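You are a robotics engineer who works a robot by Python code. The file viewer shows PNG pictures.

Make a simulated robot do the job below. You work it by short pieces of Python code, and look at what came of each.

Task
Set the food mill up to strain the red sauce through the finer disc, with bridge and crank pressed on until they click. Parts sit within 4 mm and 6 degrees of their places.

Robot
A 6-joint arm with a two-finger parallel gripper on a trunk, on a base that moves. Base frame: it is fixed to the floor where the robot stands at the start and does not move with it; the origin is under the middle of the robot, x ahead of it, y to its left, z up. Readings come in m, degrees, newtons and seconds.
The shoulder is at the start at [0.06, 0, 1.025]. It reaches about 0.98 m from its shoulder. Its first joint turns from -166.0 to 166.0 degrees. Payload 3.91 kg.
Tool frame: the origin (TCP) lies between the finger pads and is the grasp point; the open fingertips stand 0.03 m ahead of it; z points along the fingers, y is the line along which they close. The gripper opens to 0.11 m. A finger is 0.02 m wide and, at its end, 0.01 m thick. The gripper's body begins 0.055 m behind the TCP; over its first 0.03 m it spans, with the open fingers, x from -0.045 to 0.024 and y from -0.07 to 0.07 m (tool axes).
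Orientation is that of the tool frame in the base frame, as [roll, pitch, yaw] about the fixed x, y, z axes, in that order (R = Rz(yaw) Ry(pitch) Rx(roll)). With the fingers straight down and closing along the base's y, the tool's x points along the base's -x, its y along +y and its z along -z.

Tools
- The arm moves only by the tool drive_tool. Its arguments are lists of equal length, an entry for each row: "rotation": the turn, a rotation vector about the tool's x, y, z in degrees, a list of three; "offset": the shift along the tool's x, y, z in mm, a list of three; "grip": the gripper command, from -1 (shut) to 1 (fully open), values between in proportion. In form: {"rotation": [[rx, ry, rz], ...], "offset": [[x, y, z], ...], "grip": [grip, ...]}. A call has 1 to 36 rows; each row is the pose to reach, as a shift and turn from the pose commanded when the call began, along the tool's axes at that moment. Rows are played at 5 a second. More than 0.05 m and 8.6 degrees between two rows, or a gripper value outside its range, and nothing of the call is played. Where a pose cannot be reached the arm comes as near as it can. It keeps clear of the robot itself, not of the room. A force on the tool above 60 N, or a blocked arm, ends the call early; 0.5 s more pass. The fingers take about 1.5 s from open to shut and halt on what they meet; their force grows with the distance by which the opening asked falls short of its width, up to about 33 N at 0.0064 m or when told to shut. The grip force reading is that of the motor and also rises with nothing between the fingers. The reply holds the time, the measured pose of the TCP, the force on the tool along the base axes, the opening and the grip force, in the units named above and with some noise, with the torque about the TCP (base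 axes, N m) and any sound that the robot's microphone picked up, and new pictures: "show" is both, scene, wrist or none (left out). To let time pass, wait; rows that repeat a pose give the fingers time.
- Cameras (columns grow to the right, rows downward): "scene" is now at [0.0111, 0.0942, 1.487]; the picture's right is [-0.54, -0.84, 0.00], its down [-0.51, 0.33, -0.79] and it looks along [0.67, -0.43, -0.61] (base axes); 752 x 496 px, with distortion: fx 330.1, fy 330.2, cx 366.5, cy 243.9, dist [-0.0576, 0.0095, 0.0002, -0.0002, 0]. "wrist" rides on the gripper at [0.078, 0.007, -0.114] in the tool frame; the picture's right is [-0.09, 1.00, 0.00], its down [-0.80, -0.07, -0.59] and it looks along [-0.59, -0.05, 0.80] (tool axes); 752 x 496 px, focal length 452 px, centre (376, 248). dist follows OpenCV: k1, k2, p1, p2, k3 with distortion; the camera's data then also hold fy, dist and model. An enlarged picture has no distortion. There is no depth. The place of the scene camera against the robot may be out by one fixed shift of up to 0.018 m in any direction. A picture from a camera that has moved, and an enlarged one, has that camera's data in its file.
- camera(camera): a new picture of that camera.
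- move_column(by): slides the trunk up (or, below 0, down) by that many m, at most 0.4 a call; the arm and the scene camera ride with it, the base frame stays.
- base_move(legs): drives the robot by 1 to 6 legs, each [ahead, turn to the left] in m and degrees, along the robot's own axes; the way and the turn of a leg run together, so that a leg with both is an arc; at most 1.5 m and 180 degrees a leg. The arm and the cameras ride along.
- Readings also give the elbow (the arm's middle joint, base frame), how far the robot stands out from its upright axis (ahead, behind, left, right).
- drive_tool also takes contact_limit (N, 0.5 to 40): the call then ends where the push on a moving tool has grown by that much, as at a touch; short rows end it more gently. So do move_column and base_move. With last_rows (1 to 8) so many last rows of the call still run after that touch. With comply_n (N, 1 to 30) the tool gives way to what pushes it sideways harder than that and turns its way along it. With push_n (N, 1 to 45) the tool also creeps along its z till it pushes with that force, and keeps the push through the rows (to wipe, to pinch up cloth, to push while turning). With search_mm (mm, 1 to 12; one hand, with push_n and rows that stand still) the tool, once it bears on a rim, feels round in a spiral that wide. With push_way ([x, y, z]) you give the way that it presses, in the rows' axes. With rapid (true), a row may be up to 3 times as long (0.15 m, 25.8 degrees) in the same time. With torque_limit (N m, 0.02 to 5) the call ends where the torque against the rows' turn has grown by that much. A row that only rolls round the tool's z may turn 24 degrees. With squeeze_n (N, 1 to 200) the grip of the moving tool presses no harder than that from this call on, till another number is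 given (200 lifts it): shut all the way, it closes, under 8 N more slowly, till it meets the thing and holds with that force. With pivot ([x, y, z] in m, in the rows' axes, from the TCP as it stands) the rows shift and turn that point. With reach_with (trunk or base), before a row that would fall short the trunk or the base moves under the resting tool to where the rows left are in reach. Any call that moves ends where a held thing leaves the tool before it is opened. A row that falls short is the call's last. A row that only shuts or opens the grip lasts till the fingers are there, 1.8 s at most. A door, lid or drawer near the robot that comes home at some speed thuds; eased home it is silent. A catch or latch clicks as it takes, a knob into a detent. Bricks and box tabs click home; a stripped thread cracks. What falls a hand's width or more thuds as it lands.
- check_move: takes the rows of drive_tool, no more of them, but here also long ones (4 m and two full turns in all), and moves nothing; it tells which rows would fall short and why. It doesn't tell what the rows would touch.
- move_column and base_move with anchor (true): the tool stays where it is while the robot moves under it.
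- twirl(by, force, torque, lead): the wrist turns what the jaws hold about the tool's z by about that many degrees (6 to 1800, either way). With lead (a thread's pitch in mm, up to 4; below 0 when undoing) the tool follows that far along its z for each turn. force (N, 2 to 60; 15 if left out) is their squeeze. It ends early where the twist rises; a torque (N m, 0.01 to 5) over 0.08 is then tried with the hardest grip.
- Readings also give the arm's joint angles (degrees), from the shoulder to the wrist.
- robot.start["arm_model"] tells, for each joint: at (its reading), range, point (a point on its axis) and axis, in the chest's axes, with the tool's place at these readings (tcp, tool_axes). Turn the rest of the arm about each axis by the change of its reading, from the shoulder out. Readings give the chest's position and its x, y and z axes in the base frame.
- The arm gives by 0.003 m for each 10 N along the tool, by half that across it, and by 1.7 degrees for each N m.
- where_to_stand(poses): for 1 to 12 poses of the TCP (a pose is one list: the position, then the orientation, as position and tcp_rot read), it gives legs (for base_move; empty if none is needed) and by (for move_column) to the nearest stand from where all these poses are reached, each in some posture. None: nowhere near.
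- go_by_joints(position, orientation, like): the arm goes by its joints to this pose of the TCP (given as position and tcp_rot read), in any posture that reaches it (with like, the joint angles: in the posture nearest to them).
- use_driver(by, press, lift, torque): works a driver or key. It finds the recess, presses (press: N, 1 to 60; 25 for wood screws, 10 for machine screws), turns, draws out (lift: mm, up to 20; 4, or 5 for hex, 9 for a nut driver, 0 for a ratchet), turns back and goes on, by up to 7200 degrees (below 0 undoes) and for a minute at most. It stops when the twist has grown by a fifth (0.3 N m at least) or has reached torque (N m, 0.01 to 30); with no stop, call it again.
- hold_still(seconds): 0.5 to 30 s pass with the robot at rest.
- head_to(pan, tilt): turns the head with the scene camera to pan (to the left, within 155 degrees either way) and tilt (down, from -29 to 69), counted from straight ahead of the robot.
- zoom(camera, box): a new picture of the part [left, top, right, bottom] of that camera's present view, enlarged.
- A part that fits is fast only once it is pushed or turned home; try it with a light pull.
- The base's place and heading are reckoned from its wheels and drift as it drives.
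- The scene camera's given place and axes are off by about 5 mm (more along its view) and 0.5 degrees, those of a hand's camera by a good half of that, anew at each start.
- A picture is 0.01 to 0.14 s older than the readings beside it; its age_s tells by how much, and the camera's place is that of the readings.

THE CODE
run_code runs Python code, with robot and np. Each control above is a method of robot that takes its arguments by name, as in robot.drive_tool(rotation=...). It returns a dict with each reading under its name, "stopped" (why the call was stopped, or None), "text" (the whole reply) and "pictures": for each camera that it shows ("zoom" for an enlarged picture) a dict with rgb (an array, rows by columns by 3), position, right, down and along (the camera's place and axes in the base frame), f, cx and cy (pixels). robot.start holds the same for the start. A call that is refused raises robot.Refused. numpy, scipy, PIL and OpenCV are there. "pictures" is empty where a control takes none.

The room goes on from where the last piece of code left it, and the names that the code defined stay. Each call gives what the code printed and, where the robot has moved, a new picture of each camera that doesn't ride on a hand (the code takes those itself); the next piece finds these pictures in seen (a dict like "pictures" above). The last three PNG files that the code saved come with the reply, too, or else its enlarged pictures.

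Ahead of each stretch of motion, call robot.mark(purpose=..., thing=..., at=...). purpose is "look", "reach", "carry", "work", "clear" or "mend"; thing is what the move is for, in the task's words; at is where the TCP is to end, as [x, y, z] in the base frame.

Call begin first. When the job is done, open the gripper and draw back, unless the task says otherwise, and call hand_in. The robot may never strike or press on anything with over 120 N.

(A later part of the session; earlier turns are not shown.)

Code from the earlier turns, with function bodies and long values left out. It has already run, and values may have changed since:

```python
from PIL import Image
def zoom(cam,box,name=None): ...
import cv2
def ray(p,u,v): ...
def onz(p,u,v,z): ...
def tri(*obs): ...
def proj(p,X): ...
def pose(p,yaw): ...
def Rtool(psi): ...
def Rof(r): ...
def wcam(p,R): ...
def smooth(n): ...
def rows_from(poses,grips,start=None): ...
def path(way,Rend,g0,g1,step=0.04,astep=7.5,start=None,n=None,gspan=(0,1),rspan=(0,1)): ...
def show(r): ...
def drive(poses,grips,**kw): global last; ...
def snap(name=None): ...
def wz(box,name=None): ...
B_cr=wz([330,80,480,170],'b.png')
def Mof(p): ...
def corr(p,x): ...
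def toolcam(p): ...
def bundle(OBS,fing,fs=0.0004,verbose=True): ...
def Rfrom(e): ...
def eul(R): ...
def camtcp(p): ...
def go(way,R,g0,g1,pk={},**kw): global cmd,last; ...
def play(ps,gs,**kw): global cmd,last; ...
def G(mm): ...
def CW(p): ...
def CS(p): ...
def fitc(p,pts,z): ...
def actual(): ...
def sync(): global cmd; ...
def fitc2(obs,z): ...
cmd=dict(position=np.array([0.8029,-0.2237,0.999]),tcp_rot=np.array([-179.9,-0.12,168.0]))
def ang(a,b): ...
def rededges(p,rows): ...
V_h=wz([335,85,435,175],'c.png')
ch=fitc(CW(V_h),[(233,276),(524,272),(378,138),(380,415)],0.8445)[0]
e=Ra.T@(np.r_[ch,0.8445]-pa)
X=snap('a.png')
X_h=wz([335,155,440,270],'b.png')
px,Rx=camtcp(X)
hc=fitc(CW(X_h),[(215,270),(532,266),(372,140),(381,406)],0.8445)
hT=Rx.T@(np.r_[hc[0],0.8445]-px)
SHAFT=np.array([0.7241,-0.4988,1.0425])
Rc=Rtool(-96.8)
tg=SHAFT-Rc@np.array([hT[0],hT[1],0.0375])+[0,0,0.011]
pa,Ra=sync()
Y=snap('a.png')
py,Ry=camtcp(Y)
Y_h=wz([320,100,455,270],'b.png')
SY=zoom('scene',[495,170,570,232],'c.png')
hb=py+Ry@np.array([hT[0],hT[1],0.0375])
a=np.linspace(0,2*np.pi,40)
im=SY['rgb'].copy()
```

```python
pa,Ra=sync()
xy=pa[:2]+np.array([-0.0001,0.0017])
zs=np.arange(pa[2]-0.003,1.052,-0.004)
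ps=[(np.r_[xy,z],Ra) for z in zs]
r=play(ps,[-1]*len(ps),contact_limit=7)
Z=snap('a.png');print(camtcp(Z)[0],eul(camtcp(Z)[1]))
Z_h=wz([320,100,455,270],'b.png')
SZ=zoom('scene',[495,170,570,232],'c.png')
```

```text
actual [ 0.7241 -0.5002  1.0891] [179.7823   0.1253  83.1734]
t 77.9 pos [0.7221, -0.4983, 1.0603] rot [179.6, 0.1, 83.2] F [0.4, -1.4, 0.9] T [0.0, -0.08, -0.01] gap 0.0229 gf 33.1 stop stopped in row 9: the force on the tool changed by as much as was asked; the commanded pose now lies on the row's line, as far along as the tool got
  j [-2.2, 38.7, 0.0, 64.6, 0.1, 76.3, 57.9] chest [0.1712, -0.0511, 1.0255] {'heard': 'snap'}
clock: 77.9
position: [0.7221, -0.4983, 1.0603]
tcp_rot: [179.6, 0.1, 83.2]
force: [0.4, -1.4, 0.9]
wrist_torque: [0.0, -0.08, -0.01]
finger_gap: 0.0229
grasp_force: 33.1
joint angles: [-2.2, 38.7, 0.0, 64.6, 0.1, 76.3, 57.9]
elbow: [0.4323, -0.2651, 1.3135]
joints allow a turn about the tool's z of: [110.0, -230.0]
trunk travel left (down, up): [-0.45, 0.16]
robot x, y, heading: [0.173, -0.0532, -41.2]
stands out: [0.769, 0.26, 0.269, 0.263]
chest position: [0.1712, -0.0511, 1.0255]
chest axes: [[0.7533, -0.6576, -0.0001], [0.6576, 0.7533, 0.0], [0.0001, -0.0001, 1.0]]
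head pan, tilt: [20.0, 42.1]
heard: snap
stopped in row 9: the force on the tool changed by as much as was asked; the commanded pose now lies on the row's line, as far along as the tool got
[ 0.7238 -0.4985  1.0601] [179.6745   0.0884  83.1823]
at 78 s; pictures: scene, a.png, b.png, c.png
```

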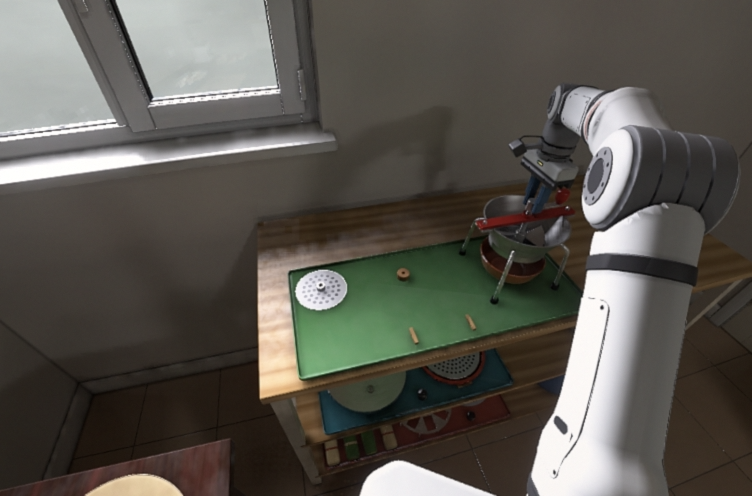

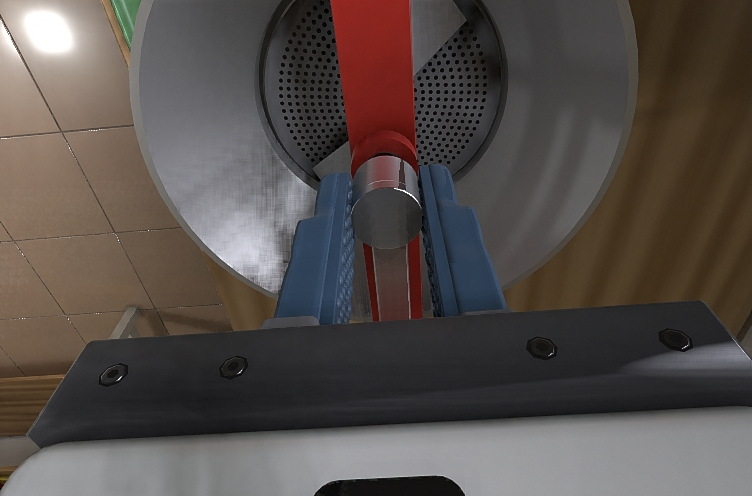

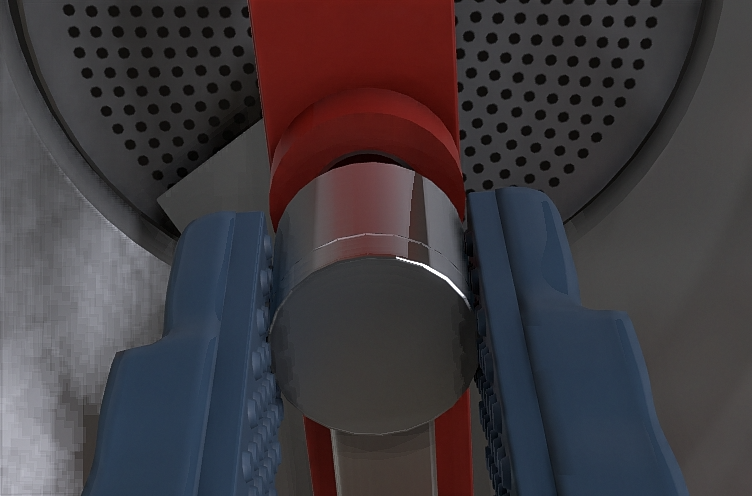

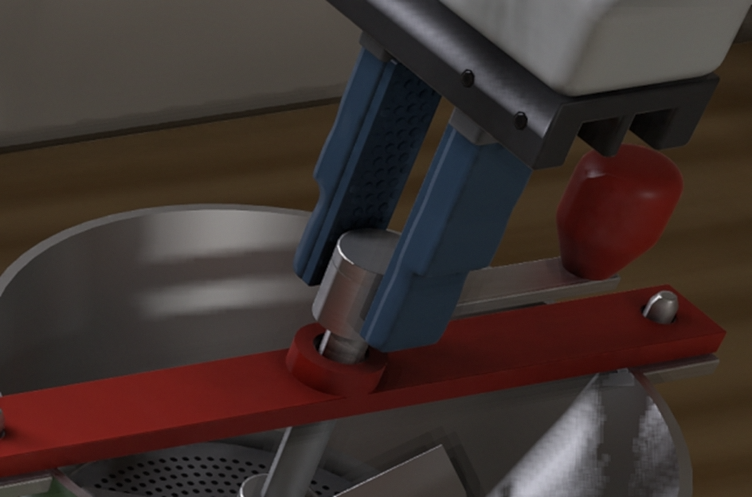

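```python
pa,Ra=sync()
robot.mark(purpose='work',thing='crank',at=pa.tolist())
ps=[(pa+[0,0,-d],Ra) for d in (0.002,0.004,0.006,0.008,0.010)]
r=play(ps,[-1]*len(ps),contact_limit=15)
pa,Ra=sync()
b0=zoom('scene',[495,190,570,252],'a.png');w0=wz([270,0,500,250])
ps=[(pa+[0,0,d],Ra) for d in (0.001,0.002,0.003,0.004)]
r=play(ps,[-1]*len(ps),contact_limit=4)
pb,Rb=actual();print(pb-pa)
b1=zoom('scene',[495,190,570,252],'b.png');w1_=wz([270,0,500,250])
Image.fromarray(np.hstack([w0['rgb'][:,130:620],w1_['rgb'][:,130:620]])).save('c.png')
```

```text
actual [ 0.7238 -0.4985  1.0601] [179.6745   0.0884  83.1823]
t 79.7 pos [0.7234, -0.4985, 1.061] rot [179.7, 0.3, 83.3] F [0.1, 0.6, 2.9] T [0.03, 0.0, 0.02] gap 0.0229 gf 33.2 stop stopped in row 5: the force on the tool changed by as much as was asked; the commanded pose now lies on the row's line, as far along as the tool got
  j [-2.3, 38.8, 0.0, 64.5, -0.1, 76.3, 58.0] chest [0.171, -0.051, 1.0254] {}
clock: 79.7
position: [0.7234, -0.4985, 1.061]
tcp_rot: [179.7, 0.3, 83.3]
force: [0.1, 0.6, 2.9]
wrist_torque: [0.03, 0.0, 0.02]
finger_gap: 0.0229
grasp_force: 33.2
joint angles: [-2.3, 38.8, 0.0, 64.5, -0.1, 76.3, 58.0]
elbow: [0.4332, -0.2668, 1.3135]
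joints allow a turn about the tool's z of: [110.0, -230.0]
trunk travel left (down, up): [-0.45, 0.16]
robot x, y, heading: [0.173, -0.0532, -41.2]
stands out: [0.769, 0.26, 0.269, 0.263]
chest position: [0.171, -0.051, 1.0254]
chest axes: [[0.7533, -0.6576, 0.0001], [0.6576, 0.7533, 0.0], [-0.0001, 0.0, 1.0]]
head pan, tilt: [20.0, 42.1]
stopped in row 5: the force on the tool changed by as much as was asked; the commanded pose now lies on the row's line, as far along as the tool got
actual [ 0.7244 -0.4986  1.0597] [179.6637   0.2805  83.1224]
t 81.5 pos [0.7226, -0.4985, 1.0624] rot [-179.8, 0.1, 83.3] F [0.3, 0.7, -2.1] T [-0.01, -0.02, -0.01] gap 0.0229 gf 33.1 stop None
  j [-2.3, 38.9, 0.0, 63.8, -0.1, 77.3, 58.1] chest [0.1713, -0.0512, 1.0255] {}
  err mm [-1.8116  0.1046 -1.2519] deg [0.2426 0.5112 0.1758]
[-0.0001 -0.0001  0.0015]
at 82 s; pictures: scene, a.png, b.png, c.png
```

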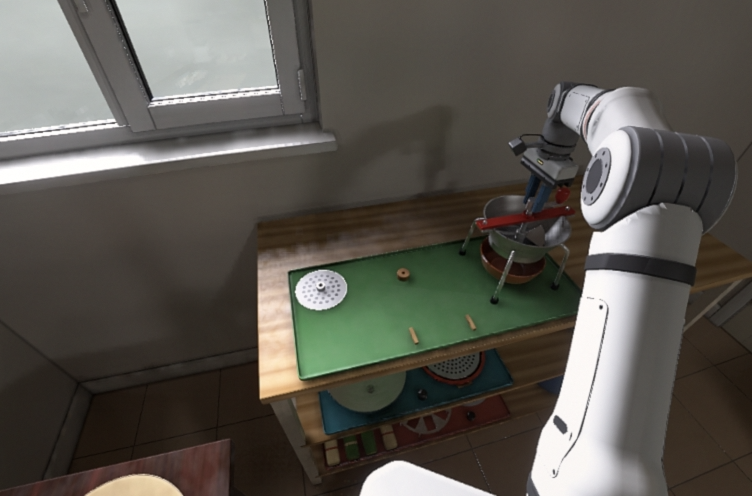

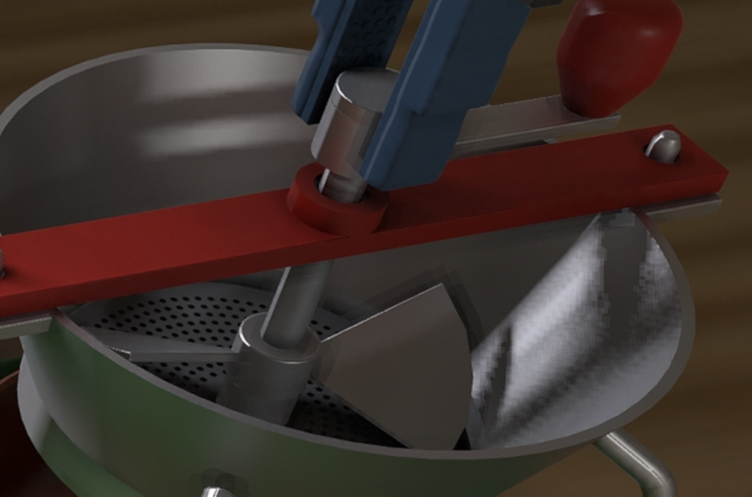

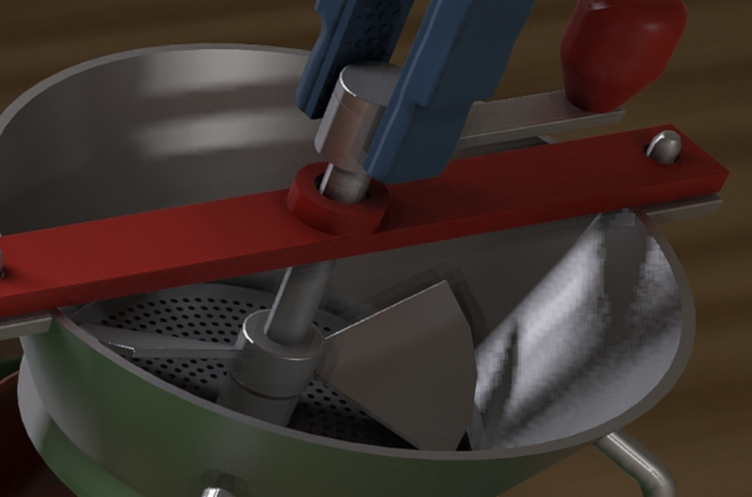

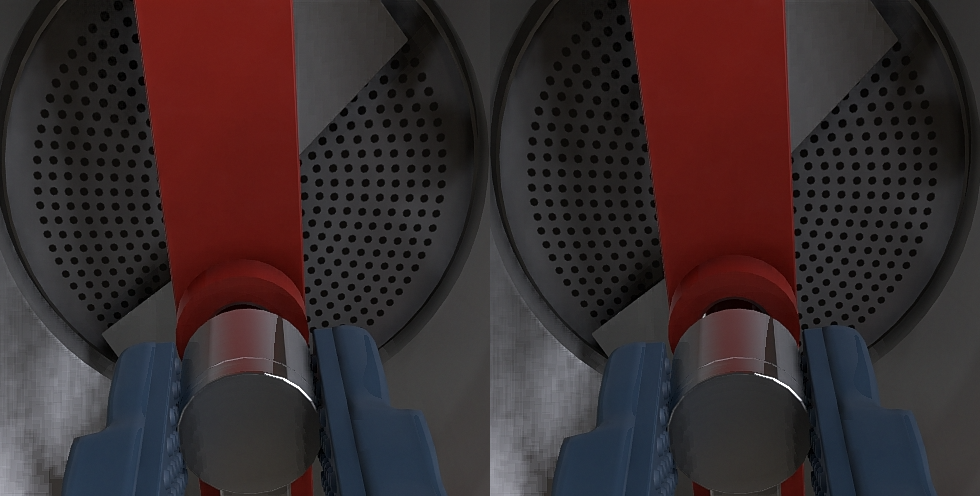

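```python
p0c=np.array(cmd['position']);Rcm=Rof(cmd)
ps=[(p0c+[0,0,-d],Rcm) for d in (0.002,0.004,0.006,0.008)]
r=play(ps,[-1]*len(ps),contact_limit=4)
pb,Rb=actual();print(pb)
b2=zoom('scene',[495,190,570,252],'a.png')
```

```text
t 82.8 pos [0.7225, -0.497, 1.0593] rot [-179.9, 0.2, 83.3] F [0.3, -0.5, 0.1] T [-0.06, -0.02, 0.01] gap 0.0229 gf 32.9 stop stopped in row 4: the force on the tool changed by as much as was asked; the commanded pose now lies on the row's line, as far along as the tool got
  j [-2.4, 38.9, 0.0, 64.3, -0.2, 76.9, 58.1] chest [0.1712, -0.0511, 1.0255] {}
clock: 82.8
position: [0.7225, -0.497, 1.0593]
tcp_rot: [-179.9, 0.2, 83.3]
force: [0.3, -0.5, 0.1]
wrist_torque: [-0.06, -0.02, 0.01]
finger_gap: 0.0229
grasp_force: 32.9
joint angles: [-2.4, 38.9, 0.0, 64.3, -0.2, 76.9, 58.1]
elbow: [0.4375, -0.2673, 1.3123]
joints allow a turn about the tool's z of: [110.0, -230.0]
trunk travel left (down, up): [-0.45, 0.16]
robot x, y, heading: [0.173, -0.0532, -41.2]
stands out: [0.769, 0.26, 0.269, 0.263]
chest position: [0.1712, -0.0511, 1.0255]
chest axes: [[0.7533, -0.6576, -0.0002], [0.6576, 0.7533, 0.0], [0.0001, -0.0001, 1.0]]
head pan, tilt: [20.0, 42.1]
stopped in row 4: the force on the tool changed by as much as was asked; the commanded pose now lies on the row's line, as far along as the tool got
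[ 0.7244 -0.4977  1.0591]
at 83 s; pictures: scene, a.png
```

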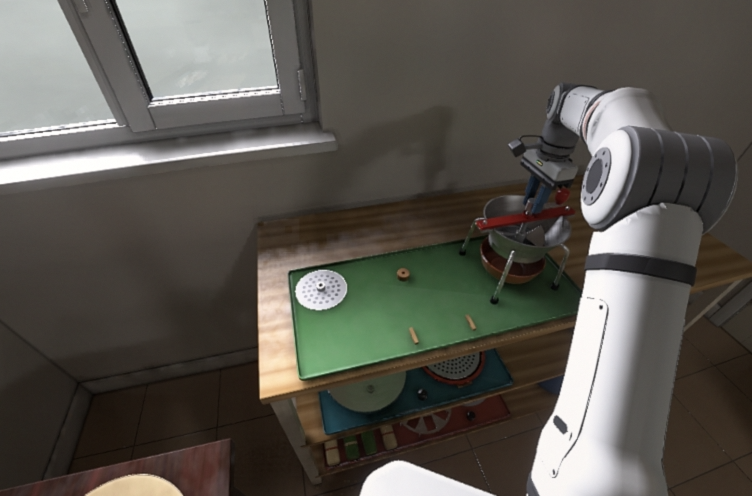

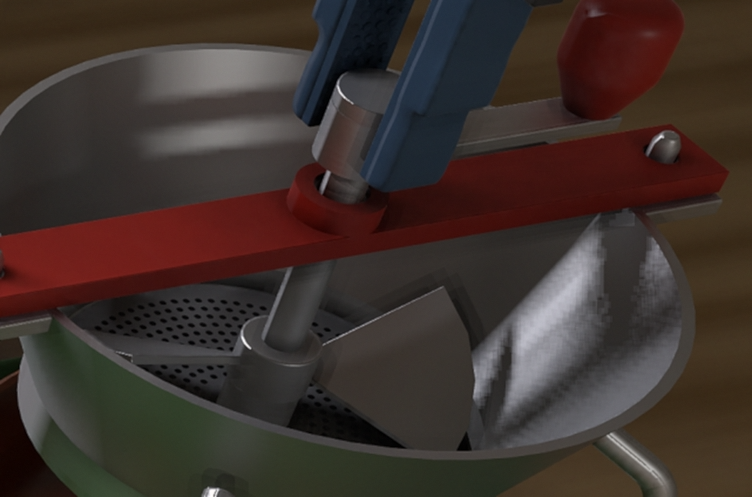

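```python
pa,Ra=sync()
robot.mark(purpose='clear',thing='crank',at=[0.665,-0.41,1.22])
p2,g2=path([[pa[0],pa[1],1.16],[0.665,-0.41,1.22]],Ra,G(50),1,start=cmd)
r=play([(pa,Ra)]+p2,[G(50)]+g2)
FN=snap('a.png')
SF=zoom('scene',[455,170,595,310],'b.png')
SF2=zoom('scene',[468,180,588,258],'c.png')
```

```text
actual [ 0.7244 -0.4977  1.0591] [-179.9319    0.269    83.0053]
t 85.7 pos [0.6644, -0.4099, 1.2209] rot [-179.9, 0.0, 83.3] F [-0.6, 0.2, 0.3] T [0.03, 0.0, 0.02] gap 0.1103 gf 0.0 stop None
  j [-5.7, 21.3, 0.0, 68.0, 0.0, 90.7, 61.4] chest [0.1712, -0.0511, 1.0255] {}
  err mm [-0.6  0.1  0.9] deg [ 0.2709 -0.0004  0.2947]
at 86 s; pictures: scene, a.png, b.png, c.png
```

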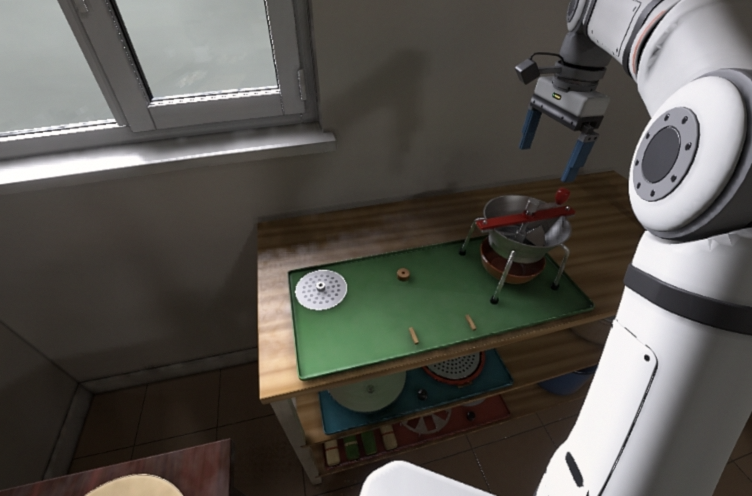

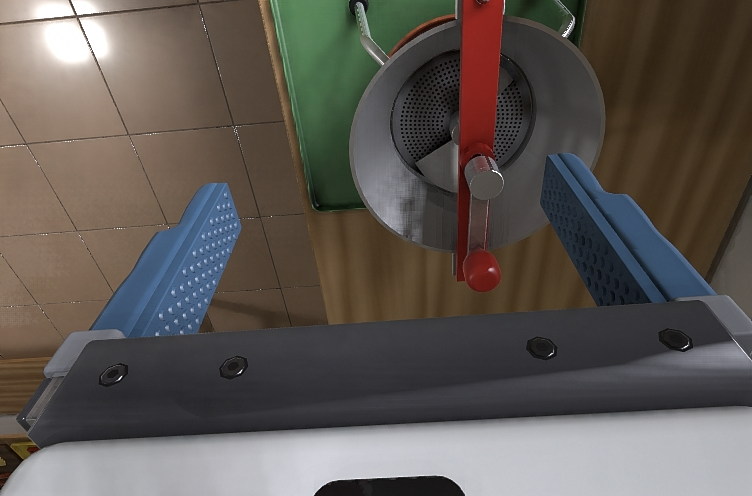

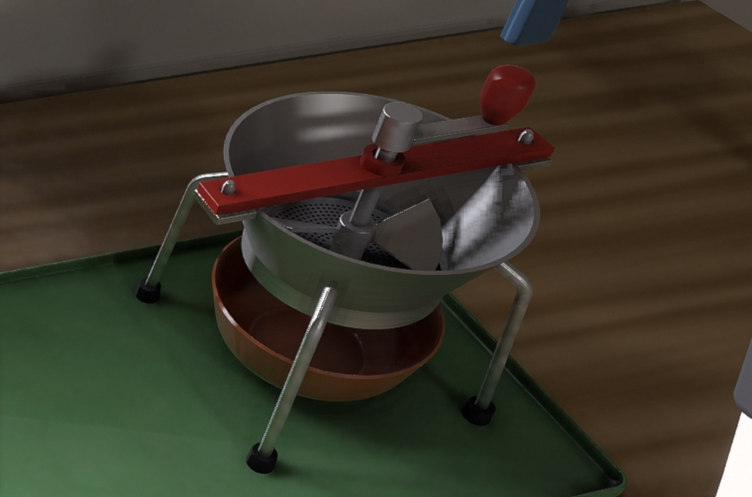

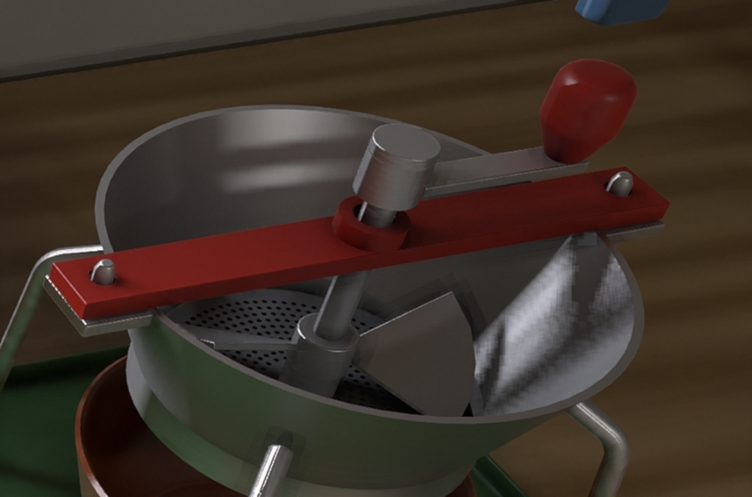

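```python
F_z=wz([380,30,560,230],'a.png')
print('pins',onz(CS(SF2),106,262,1.012),onz(CS(SF2),623,174,1.012))
print('crank top',tri((CW(FN),486,184),(CS(SF2),406,143)))
print('rotor hub',onz(CS(SF2),329,331,0.956))
```

```text
pins [ 0.7379 -0.3858  1.012 ] [ 0.7112 -0.6104  1.012 ]
crank top (array([ 0.7225, -0.4972,  1.0477]), [0.5, 0.5])
rotor hub [ 0.7229 -0.4982  0.956 ]
at 86 s; pictures: a.png
```

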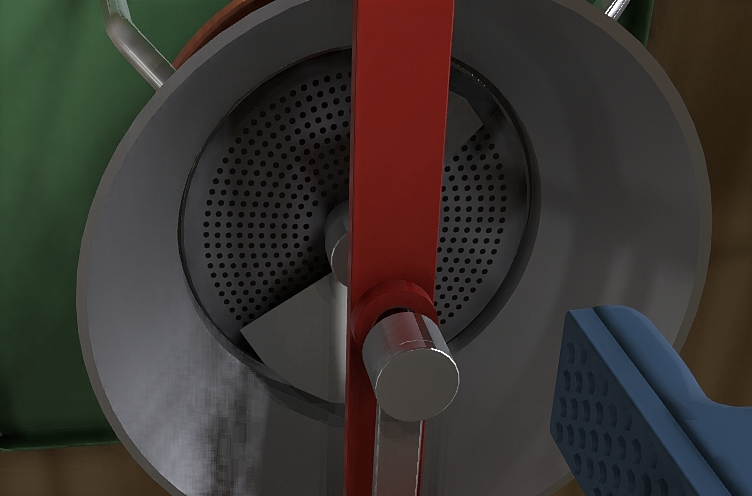

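Request:
hand_in()

```text
Handed in.
```

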